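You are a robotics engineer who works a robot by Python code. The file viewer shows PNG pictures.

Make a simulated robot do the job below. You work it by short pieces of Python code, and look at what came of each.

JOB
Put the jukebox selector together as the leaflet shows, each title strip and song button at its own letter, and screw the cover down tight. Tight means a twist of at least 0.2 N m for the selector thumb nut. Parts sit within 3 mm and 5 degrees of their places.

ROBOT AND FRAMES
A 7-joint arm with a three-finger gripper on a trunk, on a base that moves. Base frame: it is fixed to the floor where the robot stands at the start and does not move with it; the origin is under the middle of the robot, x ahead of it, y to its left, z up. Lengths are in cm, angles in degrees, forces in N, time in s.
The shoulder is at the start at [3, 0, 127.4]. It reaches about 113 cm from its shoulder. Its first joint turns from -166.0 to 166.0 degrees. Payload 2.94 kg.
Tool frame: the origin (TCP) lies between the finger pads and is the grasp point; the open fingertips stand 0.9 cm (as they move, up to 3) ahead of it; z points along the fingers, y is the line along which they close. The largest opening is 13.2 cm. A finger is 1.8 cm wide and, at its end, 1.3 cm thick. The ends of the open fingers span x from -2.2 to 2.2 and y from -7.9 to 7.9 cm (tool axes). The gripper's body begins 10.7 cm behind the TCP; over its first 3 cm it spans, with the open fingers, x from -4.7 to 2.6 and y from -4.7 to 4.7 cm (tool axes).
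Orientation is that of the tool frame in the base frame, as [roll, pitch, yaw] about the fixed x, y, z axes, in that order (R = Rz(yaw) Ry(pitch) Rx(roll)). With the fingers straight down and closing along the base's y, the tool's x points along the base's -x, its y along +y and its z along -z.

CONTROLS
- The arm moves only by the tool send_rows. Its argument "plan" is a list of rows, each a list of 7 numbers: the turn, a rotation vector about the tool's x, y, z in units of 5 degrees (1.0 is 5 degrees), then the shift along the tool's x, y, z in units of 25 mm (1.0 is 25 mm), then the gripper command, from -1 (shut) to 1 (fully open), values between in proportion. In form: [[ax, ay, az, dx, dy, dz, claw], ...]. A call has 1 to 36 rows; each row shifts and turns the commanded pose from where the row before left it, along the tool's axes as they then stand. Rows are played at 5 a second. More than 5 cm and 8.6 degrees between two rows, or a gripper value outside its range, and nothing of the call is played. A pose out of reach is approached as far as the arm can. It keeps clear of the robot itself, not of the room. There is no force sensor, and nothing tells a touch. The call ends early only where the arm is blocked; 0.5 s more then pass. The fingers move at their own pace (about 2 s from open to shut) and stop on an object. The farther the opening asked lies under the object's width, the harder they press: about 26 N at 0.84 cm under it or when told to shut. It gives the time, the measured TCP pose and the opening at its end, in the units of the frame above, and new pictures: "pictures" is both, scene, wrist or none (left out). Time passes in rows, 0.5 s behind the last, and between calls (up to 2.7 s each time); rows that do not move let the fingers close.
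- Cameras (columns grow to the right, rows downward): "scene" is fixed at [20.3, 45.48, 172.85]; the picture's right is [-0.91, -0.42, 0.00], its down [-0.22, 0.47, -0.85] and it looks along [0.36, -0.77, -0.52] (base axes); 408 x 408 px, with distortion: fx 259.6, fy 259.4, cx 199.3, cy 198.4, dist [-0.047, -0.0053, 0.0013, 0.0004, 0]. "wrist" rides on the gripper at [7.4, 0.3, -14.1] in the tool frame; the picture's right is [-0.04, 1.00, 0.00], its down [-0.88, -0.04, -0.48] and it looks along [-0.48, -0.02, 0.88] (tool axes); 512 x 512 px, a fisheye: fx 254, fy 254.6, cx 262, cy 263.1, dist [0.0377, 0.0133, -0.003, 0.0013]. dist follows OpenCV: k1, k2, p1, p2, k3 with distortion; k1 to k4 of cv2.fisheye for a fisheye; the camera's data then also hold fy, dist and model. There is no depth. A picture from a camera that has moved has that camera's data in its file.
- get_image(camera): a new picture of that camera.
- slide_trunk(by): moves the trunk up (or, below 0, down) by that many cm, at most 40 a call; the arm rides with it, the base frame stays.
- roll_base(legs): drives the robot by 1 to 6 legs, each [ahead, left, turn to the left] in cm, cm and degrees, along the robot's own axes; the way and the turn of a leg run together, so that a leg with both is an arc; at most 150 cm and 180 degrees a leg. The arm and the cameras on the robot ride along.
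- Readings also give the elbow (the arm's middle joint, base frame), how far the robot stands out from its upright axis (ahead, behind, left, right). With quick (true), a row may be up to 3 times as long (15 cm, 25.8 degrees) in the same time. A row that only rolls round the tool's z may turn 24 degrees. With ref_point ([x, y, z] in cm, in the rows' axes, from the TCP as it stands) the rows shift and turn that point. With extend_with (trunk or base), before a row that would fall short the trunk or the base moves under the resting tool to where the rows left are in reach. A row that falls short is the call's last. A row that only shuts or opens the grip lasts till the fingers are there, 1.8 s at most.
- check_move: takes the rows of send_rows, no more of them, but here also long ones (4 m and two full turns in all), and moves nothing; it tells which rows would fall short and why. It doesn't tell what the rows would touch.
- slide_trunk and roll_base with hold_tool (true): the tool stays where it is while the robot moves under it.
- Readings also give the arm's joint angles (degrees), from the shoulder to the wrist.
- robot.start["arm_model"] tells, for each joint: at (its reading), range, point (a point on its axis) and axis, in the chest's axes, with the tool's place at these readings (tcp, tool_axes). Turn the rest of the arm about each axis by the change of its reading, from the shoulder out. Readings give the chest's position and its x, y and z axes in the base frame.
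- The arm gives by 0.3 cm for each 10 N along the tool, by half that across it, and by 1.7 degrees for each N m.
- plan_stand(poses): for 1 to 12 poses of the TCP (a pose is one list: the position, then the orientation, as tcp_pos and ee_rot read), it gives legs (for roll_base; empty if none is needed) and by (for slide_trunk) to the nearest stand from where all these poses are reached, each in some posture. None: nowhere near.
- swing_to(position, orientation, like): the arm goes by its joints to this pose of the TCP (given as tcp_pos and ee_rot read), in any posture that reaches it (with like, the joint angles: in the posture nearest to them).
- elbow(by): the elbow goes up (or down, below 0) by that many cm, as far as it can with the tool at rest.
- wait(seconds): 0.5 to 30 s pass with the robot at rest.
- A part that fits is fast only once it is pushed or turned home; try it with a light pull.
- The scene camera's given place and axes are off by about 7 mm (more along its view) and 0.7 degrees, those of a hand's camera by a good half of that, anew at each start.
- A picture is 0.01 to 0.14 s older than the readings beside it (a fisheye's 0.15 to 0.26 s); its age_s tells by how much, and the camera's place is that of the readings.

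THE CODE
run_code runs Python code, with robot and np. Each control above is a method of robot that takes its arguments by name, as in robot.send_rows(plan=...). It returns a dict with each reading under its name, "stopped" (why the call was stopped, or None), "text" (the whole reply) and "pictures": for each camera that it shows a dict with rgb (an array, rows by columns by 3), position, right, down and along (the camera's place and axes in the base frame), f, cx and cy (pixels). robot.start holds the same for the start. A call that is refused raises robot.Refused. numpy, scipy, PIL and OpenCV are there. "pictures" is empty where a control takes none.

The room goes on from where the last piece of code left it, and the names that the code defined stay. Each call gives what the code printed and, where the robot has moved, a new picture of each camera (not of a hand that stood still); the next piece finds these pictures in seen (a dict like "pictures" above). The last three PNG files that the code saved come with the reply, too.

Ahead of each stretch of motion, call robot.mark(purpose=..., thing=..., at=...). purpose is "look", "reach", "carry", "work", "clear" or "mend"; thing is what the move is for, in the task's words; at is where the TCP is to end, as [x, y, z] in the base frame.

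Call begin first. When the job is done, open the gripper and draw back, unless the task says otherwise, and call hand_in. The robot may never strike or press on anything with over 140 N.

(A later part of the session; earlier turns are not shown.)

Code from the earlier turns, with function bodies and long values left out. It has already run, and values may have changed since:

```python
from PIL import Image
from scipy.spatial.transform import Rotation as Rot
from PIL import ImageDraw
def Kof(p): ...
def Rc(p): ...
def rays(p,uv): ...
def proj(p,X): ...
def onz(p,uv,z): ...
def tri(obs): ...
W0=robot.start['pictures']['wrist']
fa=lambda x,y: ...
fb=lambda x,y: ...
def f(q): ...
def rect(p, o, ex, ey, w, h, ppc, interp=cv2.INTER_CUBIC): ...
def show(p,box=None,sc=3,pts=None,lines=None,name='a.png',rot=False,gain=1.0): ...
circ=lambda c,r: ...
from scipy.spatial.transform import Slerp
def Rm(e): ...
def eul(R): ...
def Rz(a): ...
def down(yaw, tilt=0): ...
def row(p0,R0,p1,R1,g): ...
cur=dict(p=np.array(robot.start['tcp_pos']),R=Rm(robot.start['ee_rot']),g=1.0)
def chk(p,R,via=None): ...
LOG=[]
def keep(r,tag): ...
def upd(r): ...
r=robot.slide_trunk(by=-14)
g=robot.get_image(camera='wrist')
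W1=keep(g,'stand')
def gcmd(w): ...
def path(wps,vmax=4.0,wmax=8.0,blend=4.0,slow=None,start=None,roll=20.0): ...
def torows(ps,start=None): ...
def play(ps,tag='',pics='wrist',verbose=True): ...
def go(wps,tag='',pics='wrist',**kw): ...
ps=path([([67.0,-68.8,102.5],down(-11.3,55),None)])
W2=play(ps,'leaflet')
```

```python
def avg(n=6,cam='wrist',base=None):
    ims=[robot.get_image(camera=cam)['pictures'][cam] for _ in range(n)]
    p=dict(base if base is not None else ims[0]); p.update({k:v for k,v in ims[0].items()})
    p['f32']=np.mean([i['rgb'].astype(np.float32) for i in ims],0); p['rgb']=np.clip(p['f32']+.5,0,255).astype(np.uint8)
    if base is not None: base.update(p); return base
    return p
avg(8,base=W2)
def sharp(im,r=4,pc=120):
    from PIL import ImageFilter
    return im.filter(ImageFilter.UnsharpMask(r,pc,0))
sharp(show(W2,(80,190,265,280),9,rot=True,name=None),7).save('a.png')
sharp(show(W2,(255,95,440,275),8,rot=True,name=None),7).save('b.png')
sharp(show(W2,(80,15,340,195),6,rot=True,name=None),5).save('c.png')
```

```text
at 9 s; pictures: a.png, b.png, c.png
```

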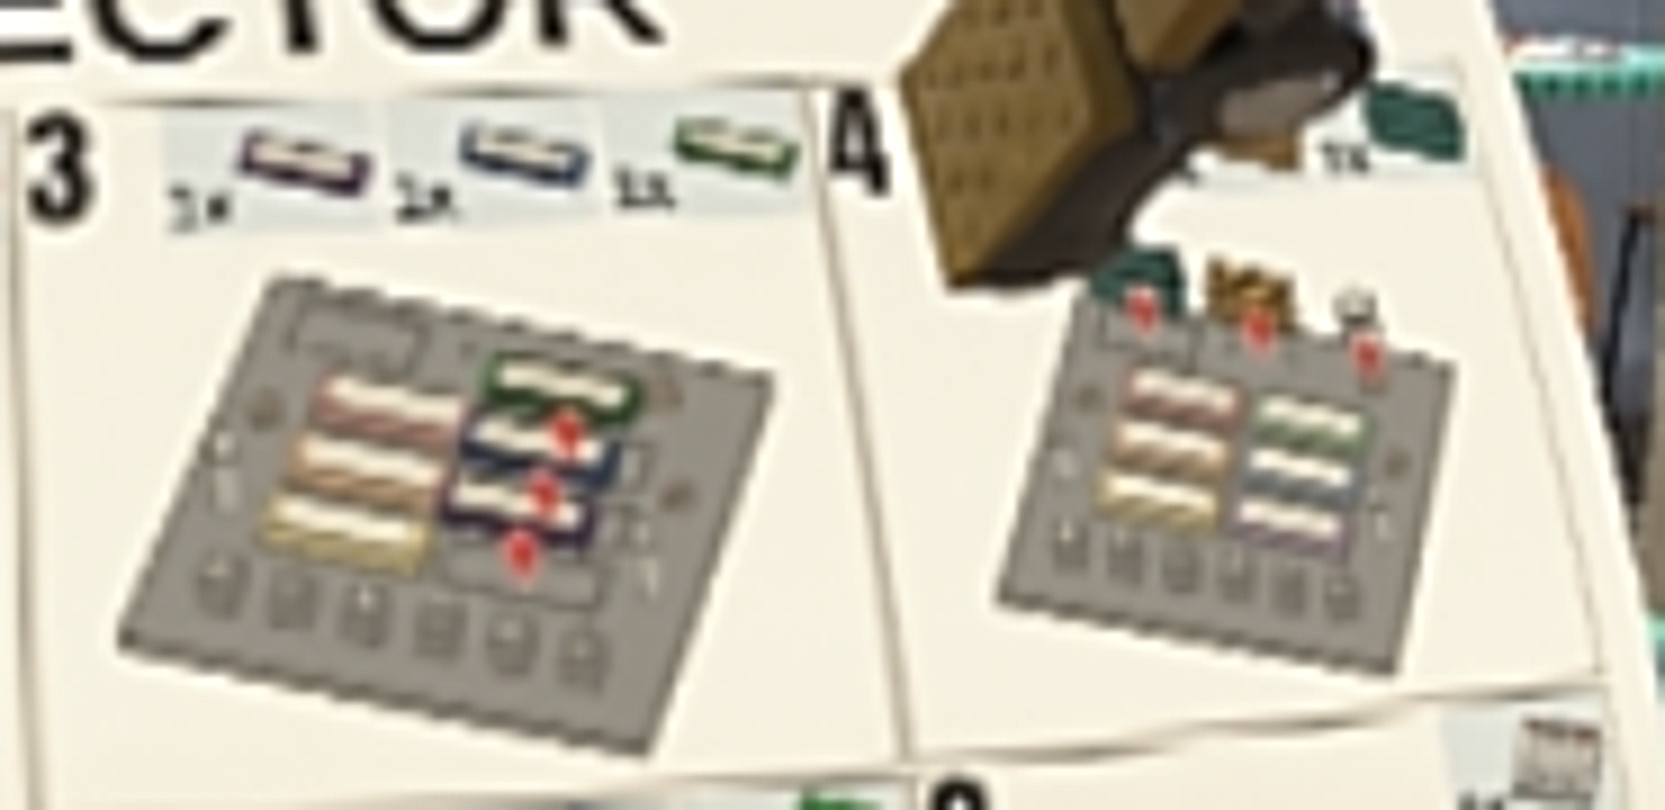

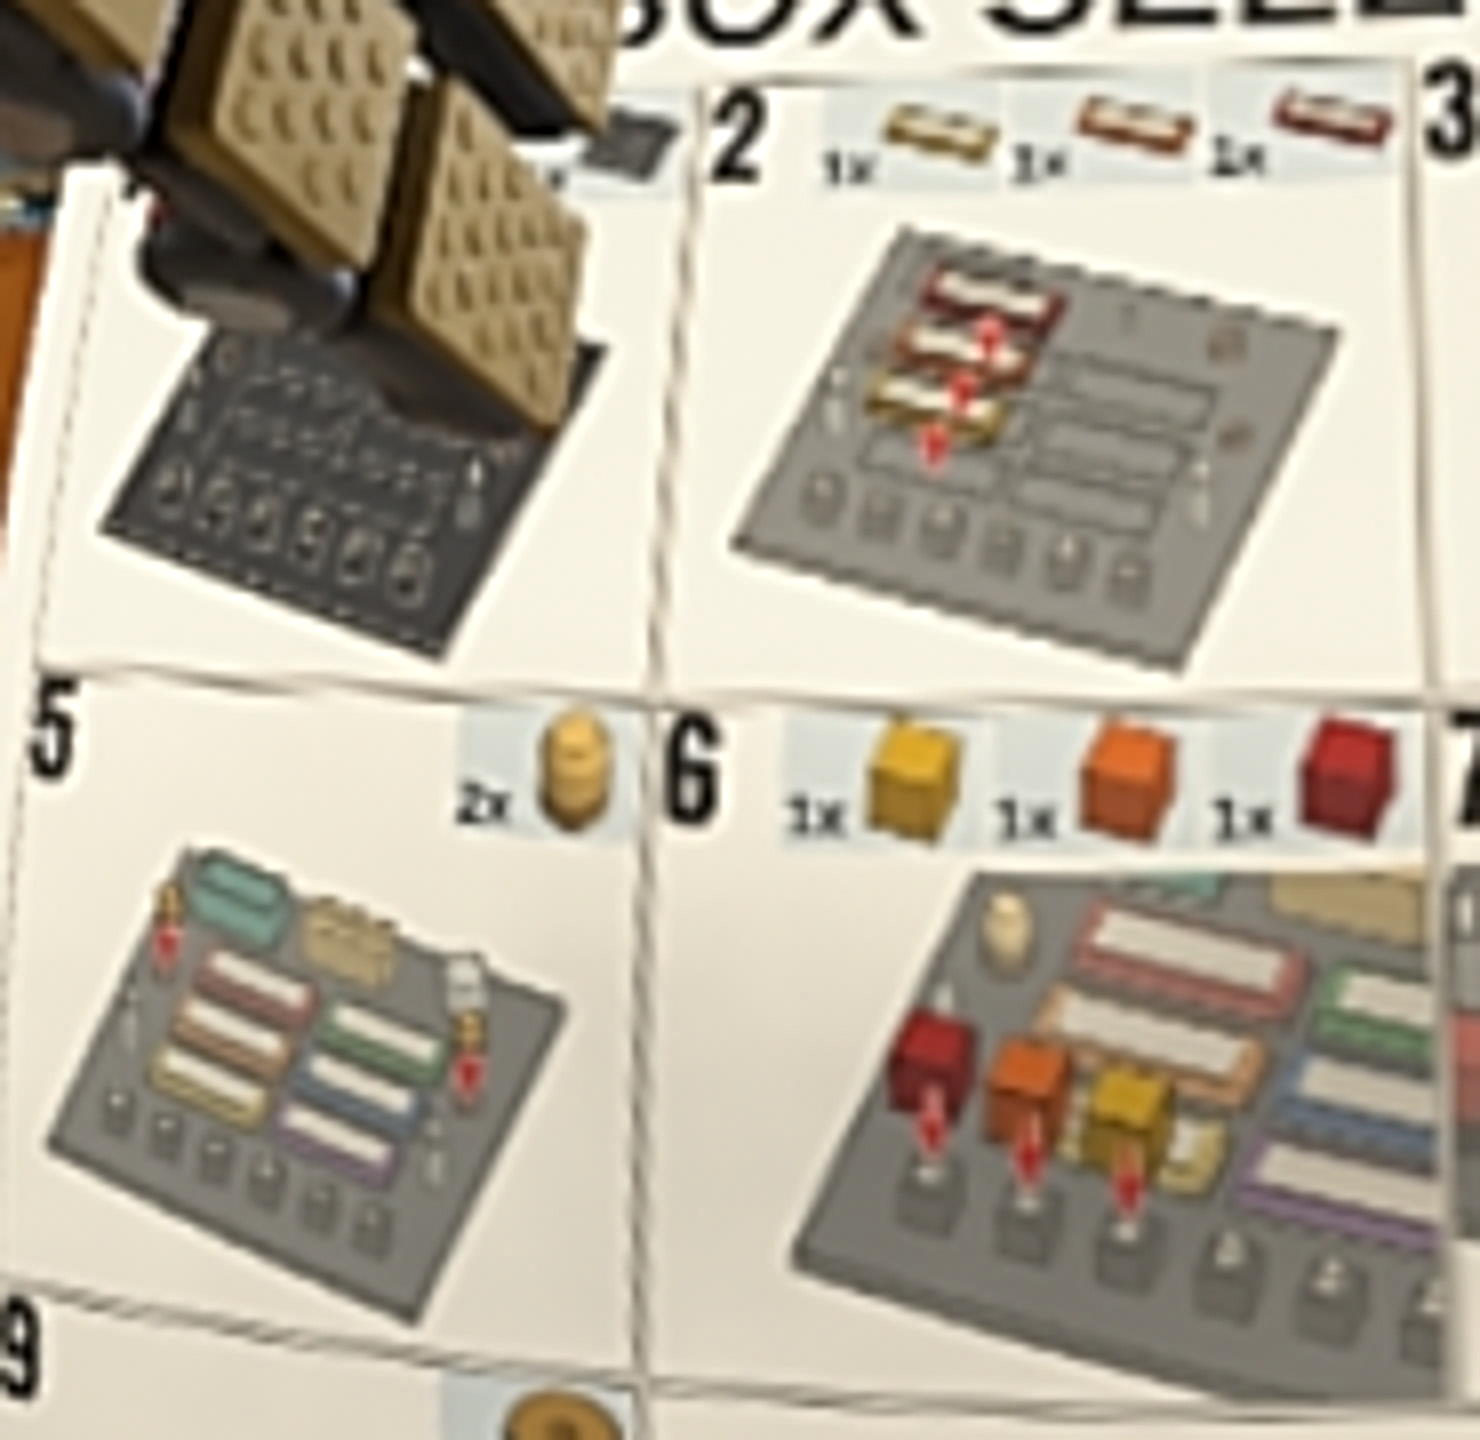

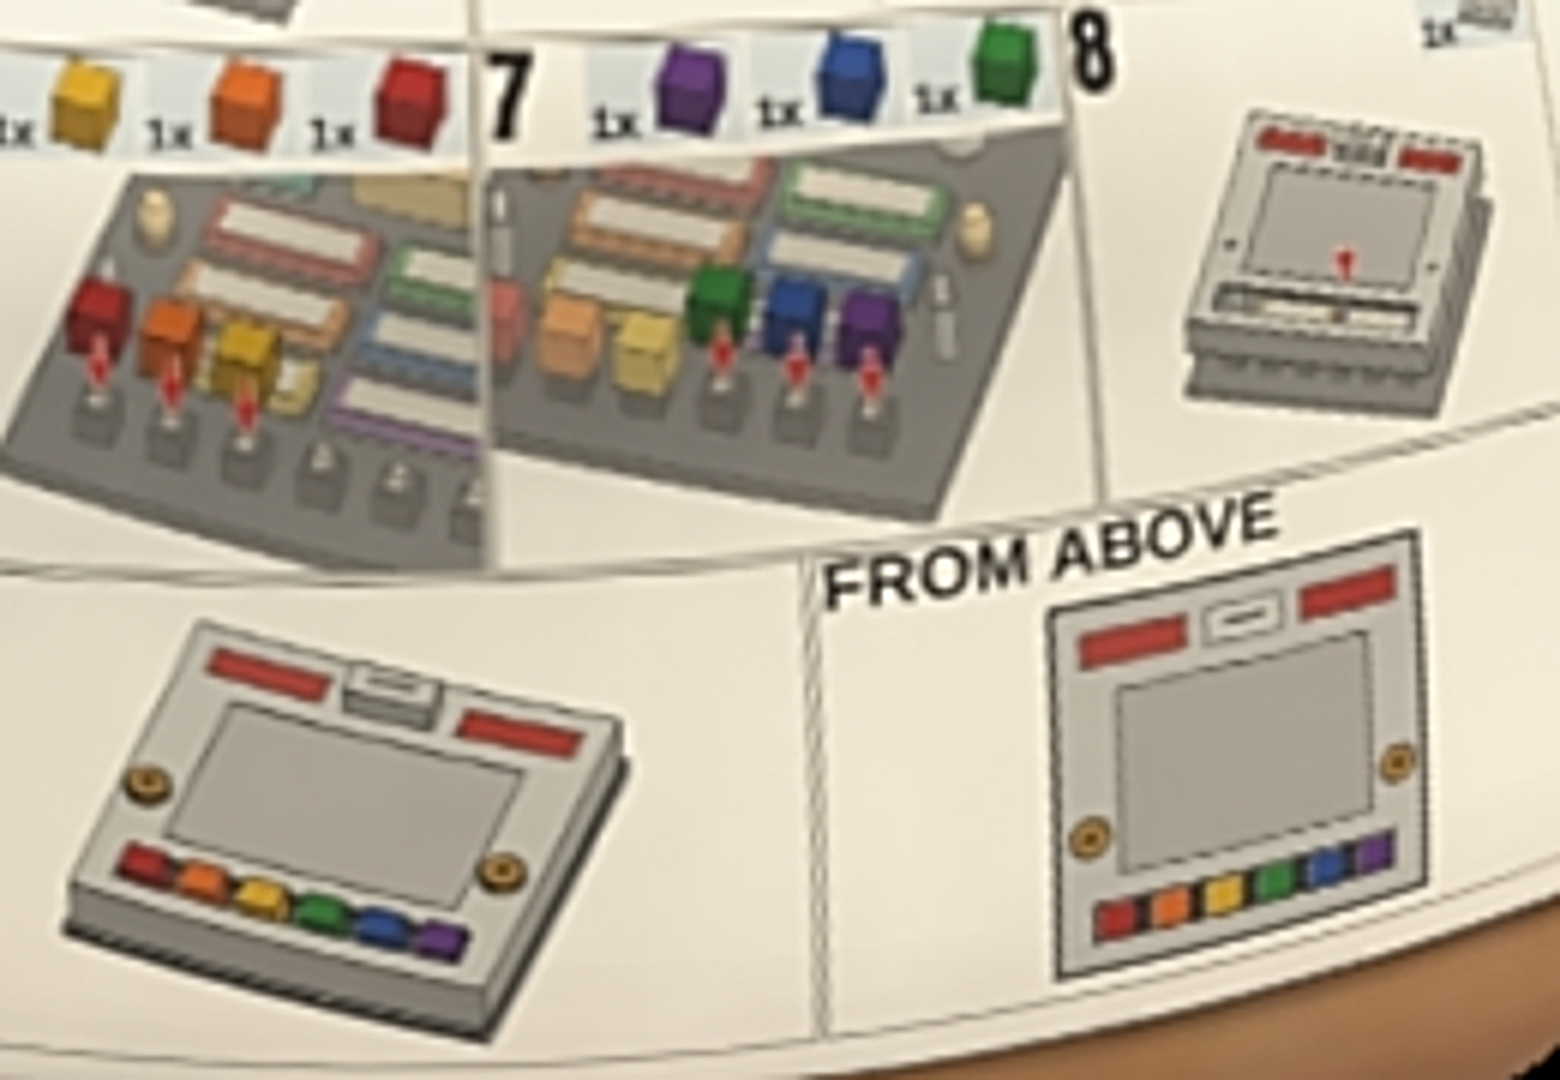

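```python
show(W1,(100,240,280,420),8,rot=True,name='a.png')
show(W1,(260,240,440,420),8,rot=True,name='b.png')
Image.fromarray(rect(W1,[70,-40,79.0],[0,-1,0],[-1,0,0],50,40,28)).save('c.png')
for p in LOG: print(p['tag'],p['R'].T@(p['position']-p['tcp']),(p['R'].T@Rc(p)).round(4).tolist())
```

```text
stand [  7.36   0.42 -13.99] [[-0.0411, -0.8788, -0.4754], [0.9992, -0.0374, -0.0171], [-0.0028, -0.4757, 0.8796]]
leaflet [  7.31   0.6  -13.99] [[-0.0445, -0.8784, -0.4758], [0.999, -0.0386, -0.0222], [0.0012, -0.4763, 0.8793]]
at 9 s; pictures: a.png, b.png, c.png
```

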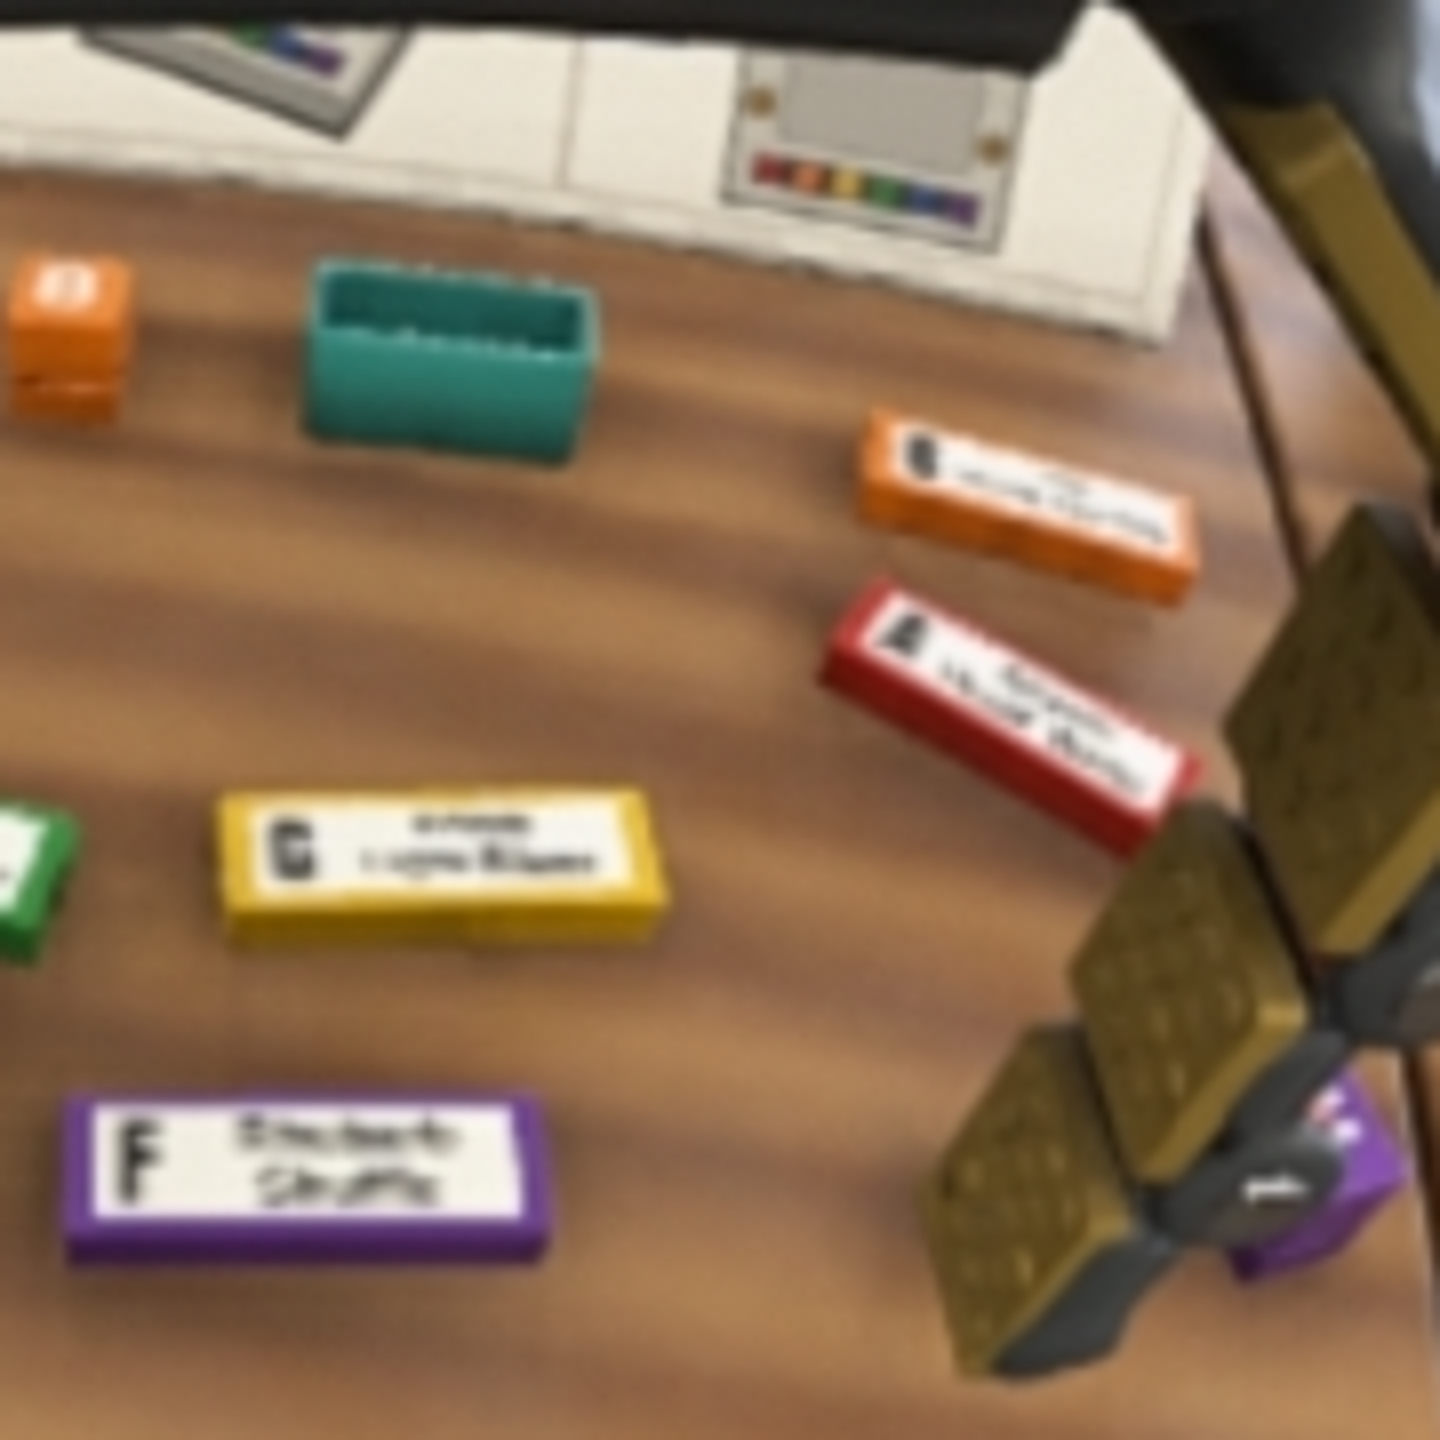

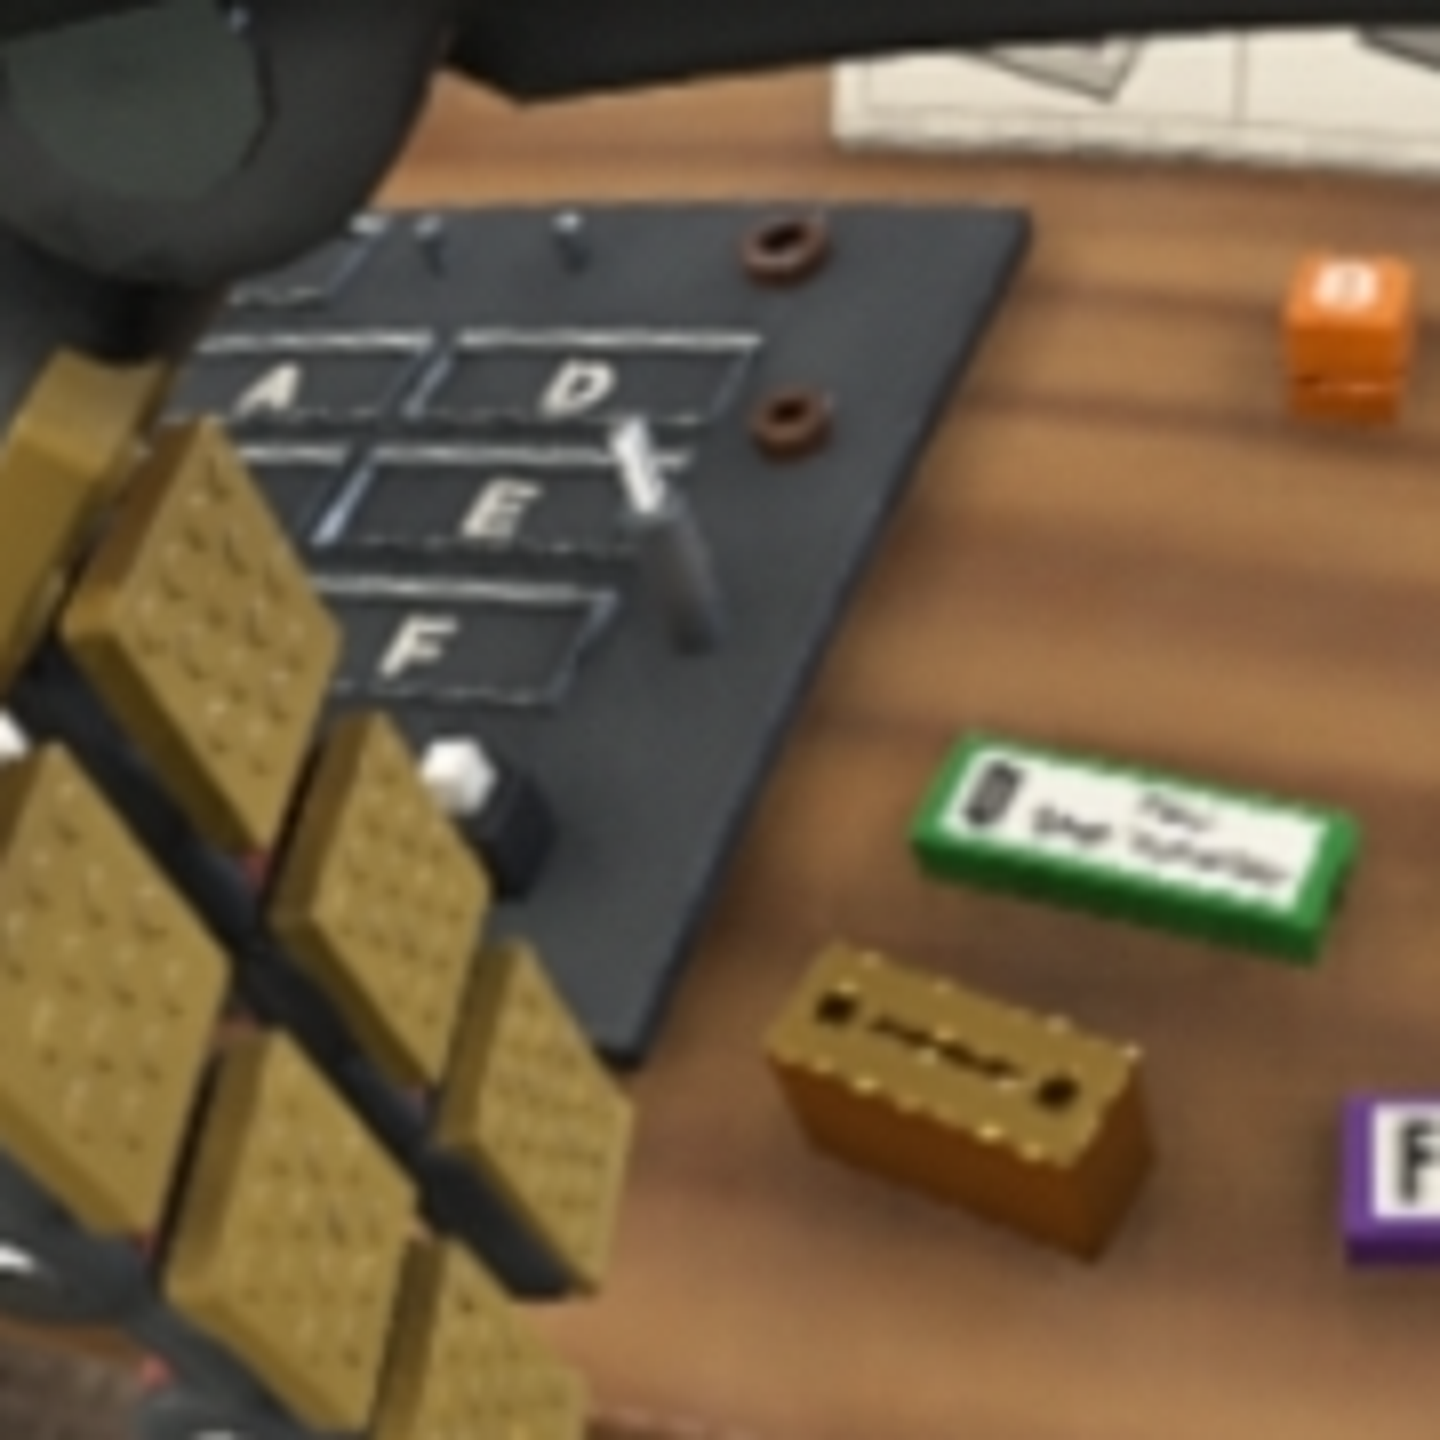

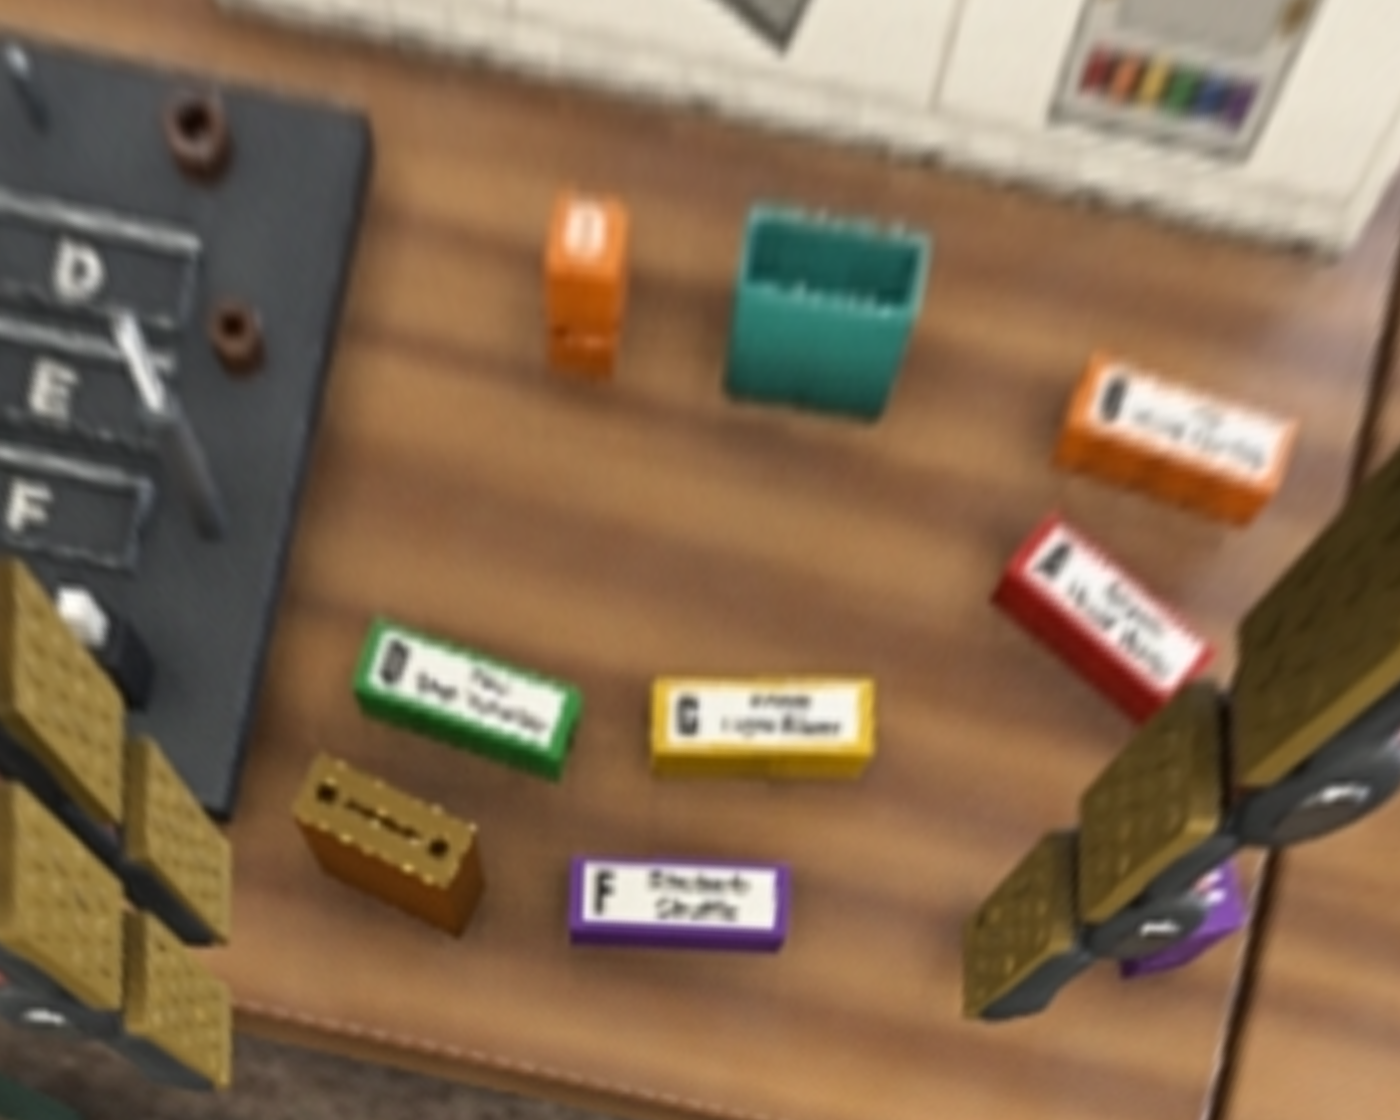

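```python
W0=dict(W0); W0['tcp']=np.array(robot.start['tcp_pos']); W0['R']=Rm(robot.start['ee_rot']); W0['tag']='start'; W0['gap']=13.19
print(W0['R'].T@(W0['position']-W0['tcp']),(W0['R'].T@Rc(W0)).round(4).tolist())
def unrot(box,sc): return lambda x,y:(box[2]-x/sc-.5,box[3]-y/sc-.5)
ga=unrot((100,240,280,420),8); gb=unrot((260,240,440,420),8)
for k,(a,b) in {'F tl':(ga(62,1097),fb(590,212)),'F tr':(ga(547,1097),fb(410,210)),'C tl':(ga(217,795),fb(546,320)),'C tr':(ga(643,790),fb(380,319)),'plate FR':(gb(1030,208),fb(790,570)),'plate NR':(gb(640,1055),fb(880,232)),'A tl':(ga(885,578),fb(300,395)),'studR':(gb(628,426),fb(888,482)),'leaf bl':(gb(836,140),fb(893,610)),'leaf br':(ga(1168,342),fb(180,503))}.items():
    print(k,*tri([(W1,a),(W0,b)]))
A=onz(W1,[ga(885,578),ga(1203,765),ga(830,640)],79.0); print(A,(A[1]+A[2])/2,np.degrees(np.arctan2(*(A[0]-A[1])[[1,0]])),np.linalg.norm(A[0]-A[1]),np.linalg.norm(A[0]-A[2]))
print(onz(W1,[gb(578,385),gb(500,508),gb(415,645),gb(275,388)],78.3))
print(robot.get_image(camera='wrist')['text'])
```

```text
[  7.2    0.43 -14.04] [[-0.043, -0.8784, -0.4761], [0.9991, -0.0385, -0.0192], [-0.0015, -0.4764, 0.8792]]
F tl [ 38.75 -60.37  80.09] [array([0.2, 0.4]), array([-0.1, -0.2])]
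F tr [ 37.69 -67.75  81.22] [array([0.2, 0.2]), array([-0.1, -0.1])]
C tl [ 44.55 -63.16  80.51] [array([0.2, 0.6]), array([-0.1, -0.3])]
C tr [ 42.29 -69.74  82.99] [array([0.1, 0.2]), array([-0.1, -0.1])]
plate FR [ 64.87 -53.38  79.73] [array([-0. ,  0.2]), array([ 0. , -0.1])]
plate NR [ 40.79 -48.28  79.38] [array([0.2, 0.7]), array([-0.1, -0.5])]
A tl [ 51.03 -77.32  79.61] [array([0. , 0.2]), array([-0. , -0.1])]
studR [ 50.01 -48.26  85.52] [array([0. , 0.6]), array([ 0. , -0.4])]
leaf bl [ 69.69 -47.76  79.42] [array([-0. ,  0.3]), array([ 0. , -0.2])]
leaf br [ 75.43 -98.2   68.82] [array([-0.1, -0. ]), array([0.1, 0. ])]
[[ 51.65 -77.68  79.  ]
 [ 46.63 -83.39  79.  ]
 [ 49.75 -75.94  79.  ]] [ 48.19 -79.67  79.  ] 48.68015602598375 7.6084121451177325 2.572035661655265
[[ 61.36 -42.3   78.3 ]
 [ 56.98 -41.39  78.3 ]
 [ 52.68 -40.43  78.3 ]
 [ 63.28 -33.21  78.3 ]]
taken
at 9 s; pictures: none, as the robot has not moved
```

```python
robot.mark(purpose='reach',thing='title strip A',at=[48.2,-79.7,81.8])
W3=go([([48.2,-79.7,90.0],down(48.7),gcmd(5.0))],'preA')
avg(4,base=W3)
print(W3['R'].T@(W3['position']-W3['tcp']))
show(W3,None,3,rot=True)
```

```text
preA rows 11 t 11.4 tcp [ 48.   -79.47  90.27] err [-0.2   0.23  0.27] rot err [ 0.23 -0.34 -0.1 ] gap 4.99 J [67.0, 41.8, 21.7, 59.3, 0.3, 57.0, -116.0]
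[  7.28   0.13 -14.16]
at 11 s; pictures: scene, wrist, a.png
```

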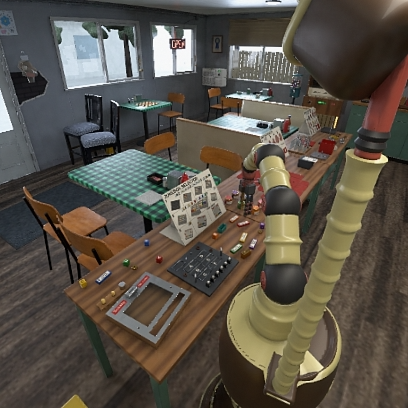

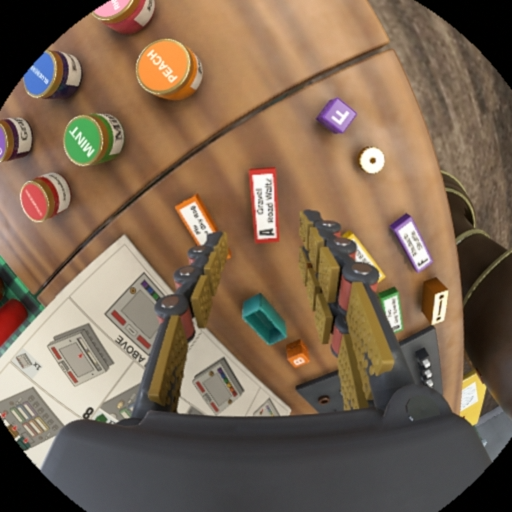

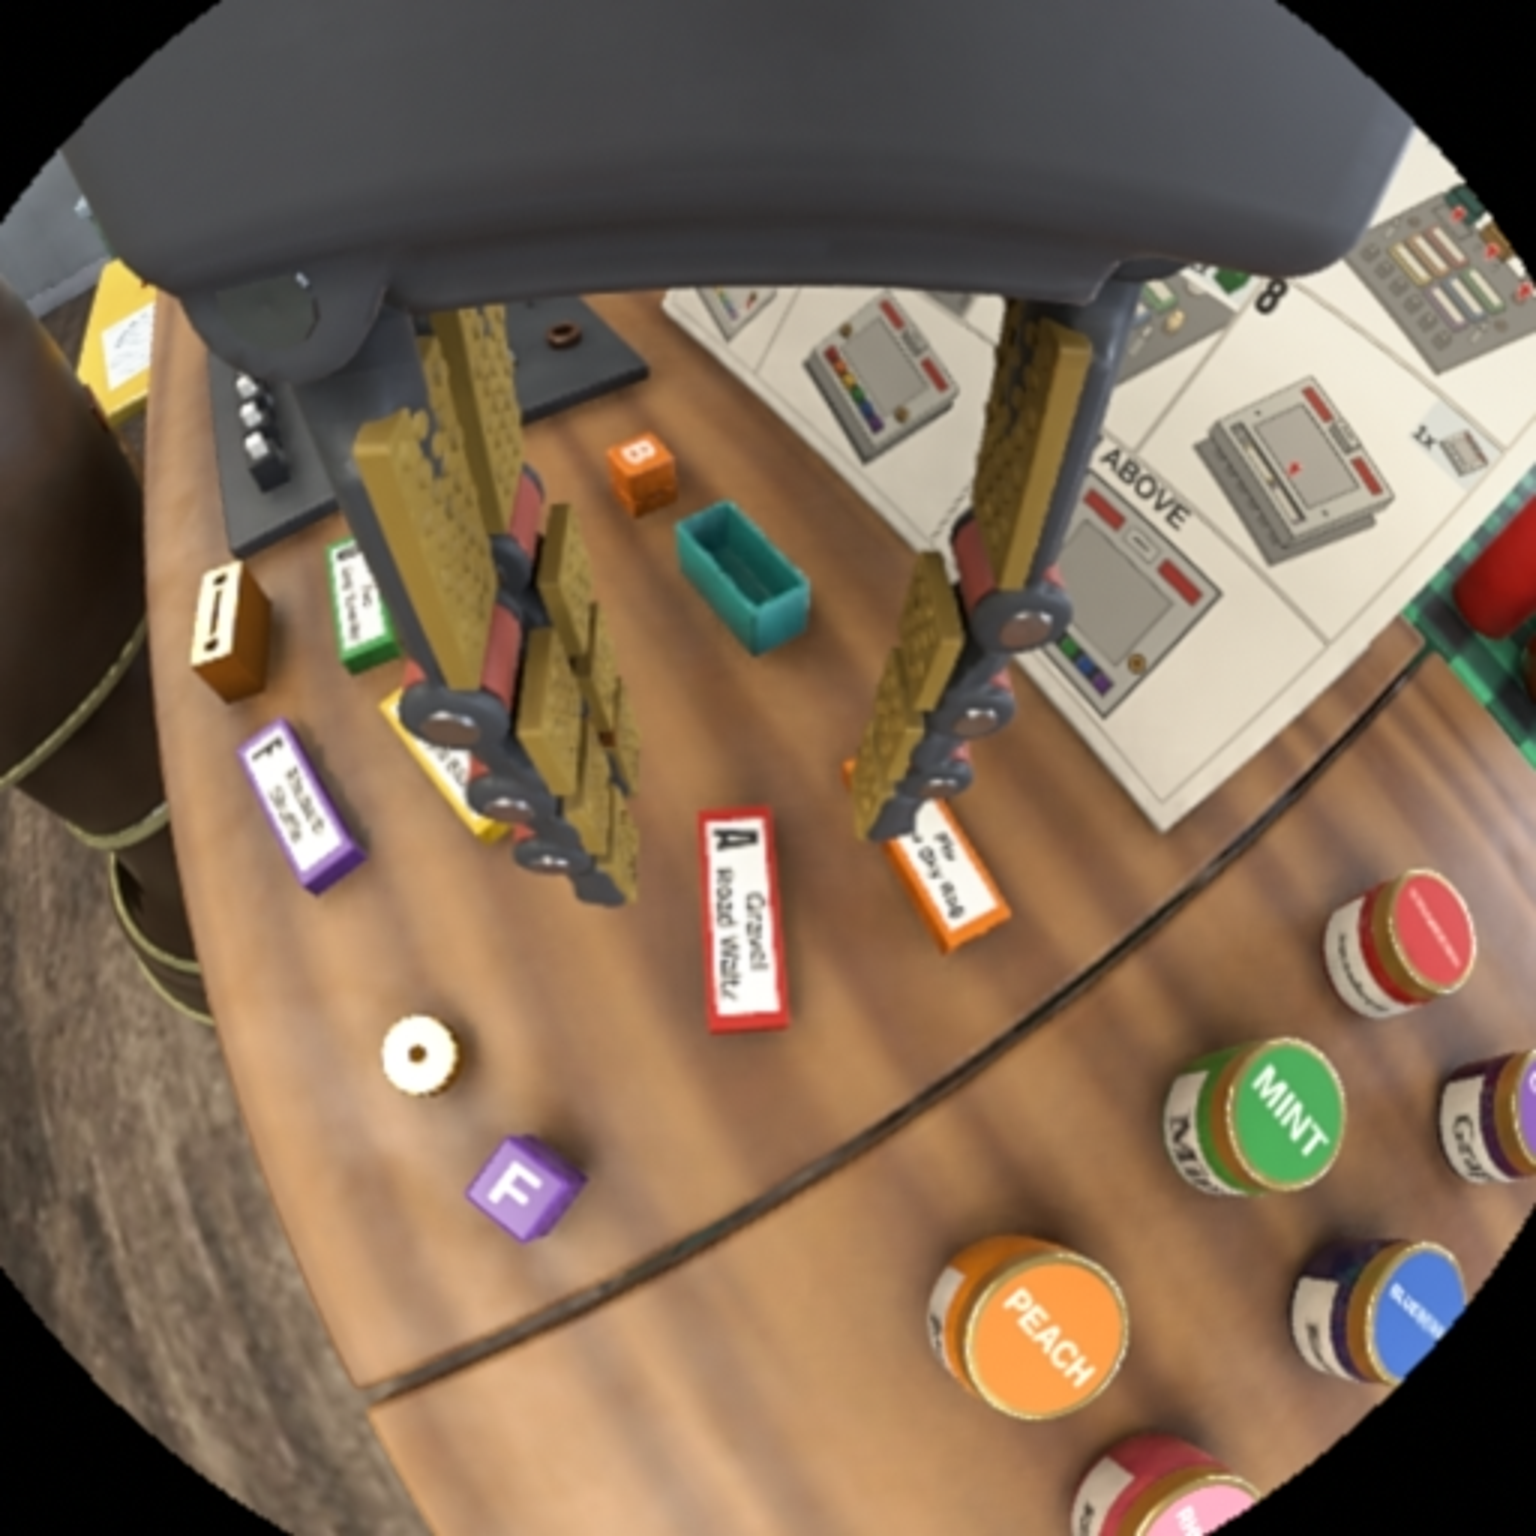

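```python
def grid(p,box,sc,name,step=10,gain=1.0,**kw):
    im=show(p,box,sc,name=None,gain=gain,**kw); d=ImageDraw.Draw(im)
    for x in range((box[0]//step+1)*step,box[2],step):
        X=(x-box[0]+.5)*sc; d.line([(X,0),(X,8)],fill='cyan'); d.text((X+2,8),str(x),fill='cyan')
    for y in range((box[1]//step+1)*step,box[3],step):
        Y=(y-box[1]+.5)*sc; d.line([(0,Y),(8,Y)],fill='cyan'); d.text((10,Y-5),str(y),fill='cyan')
    im.save(name); return im
def px(box,sc): return lambda x,y:(box[0]+x/sc-.5,box[1]+y/sc-.5)
grid(W3,(160,150,360,330),8,'a.png'); grid(W3,(270,200,470,420),7,'b.png')
```

```text
at 11 s; pictures: a.png, b.png
```

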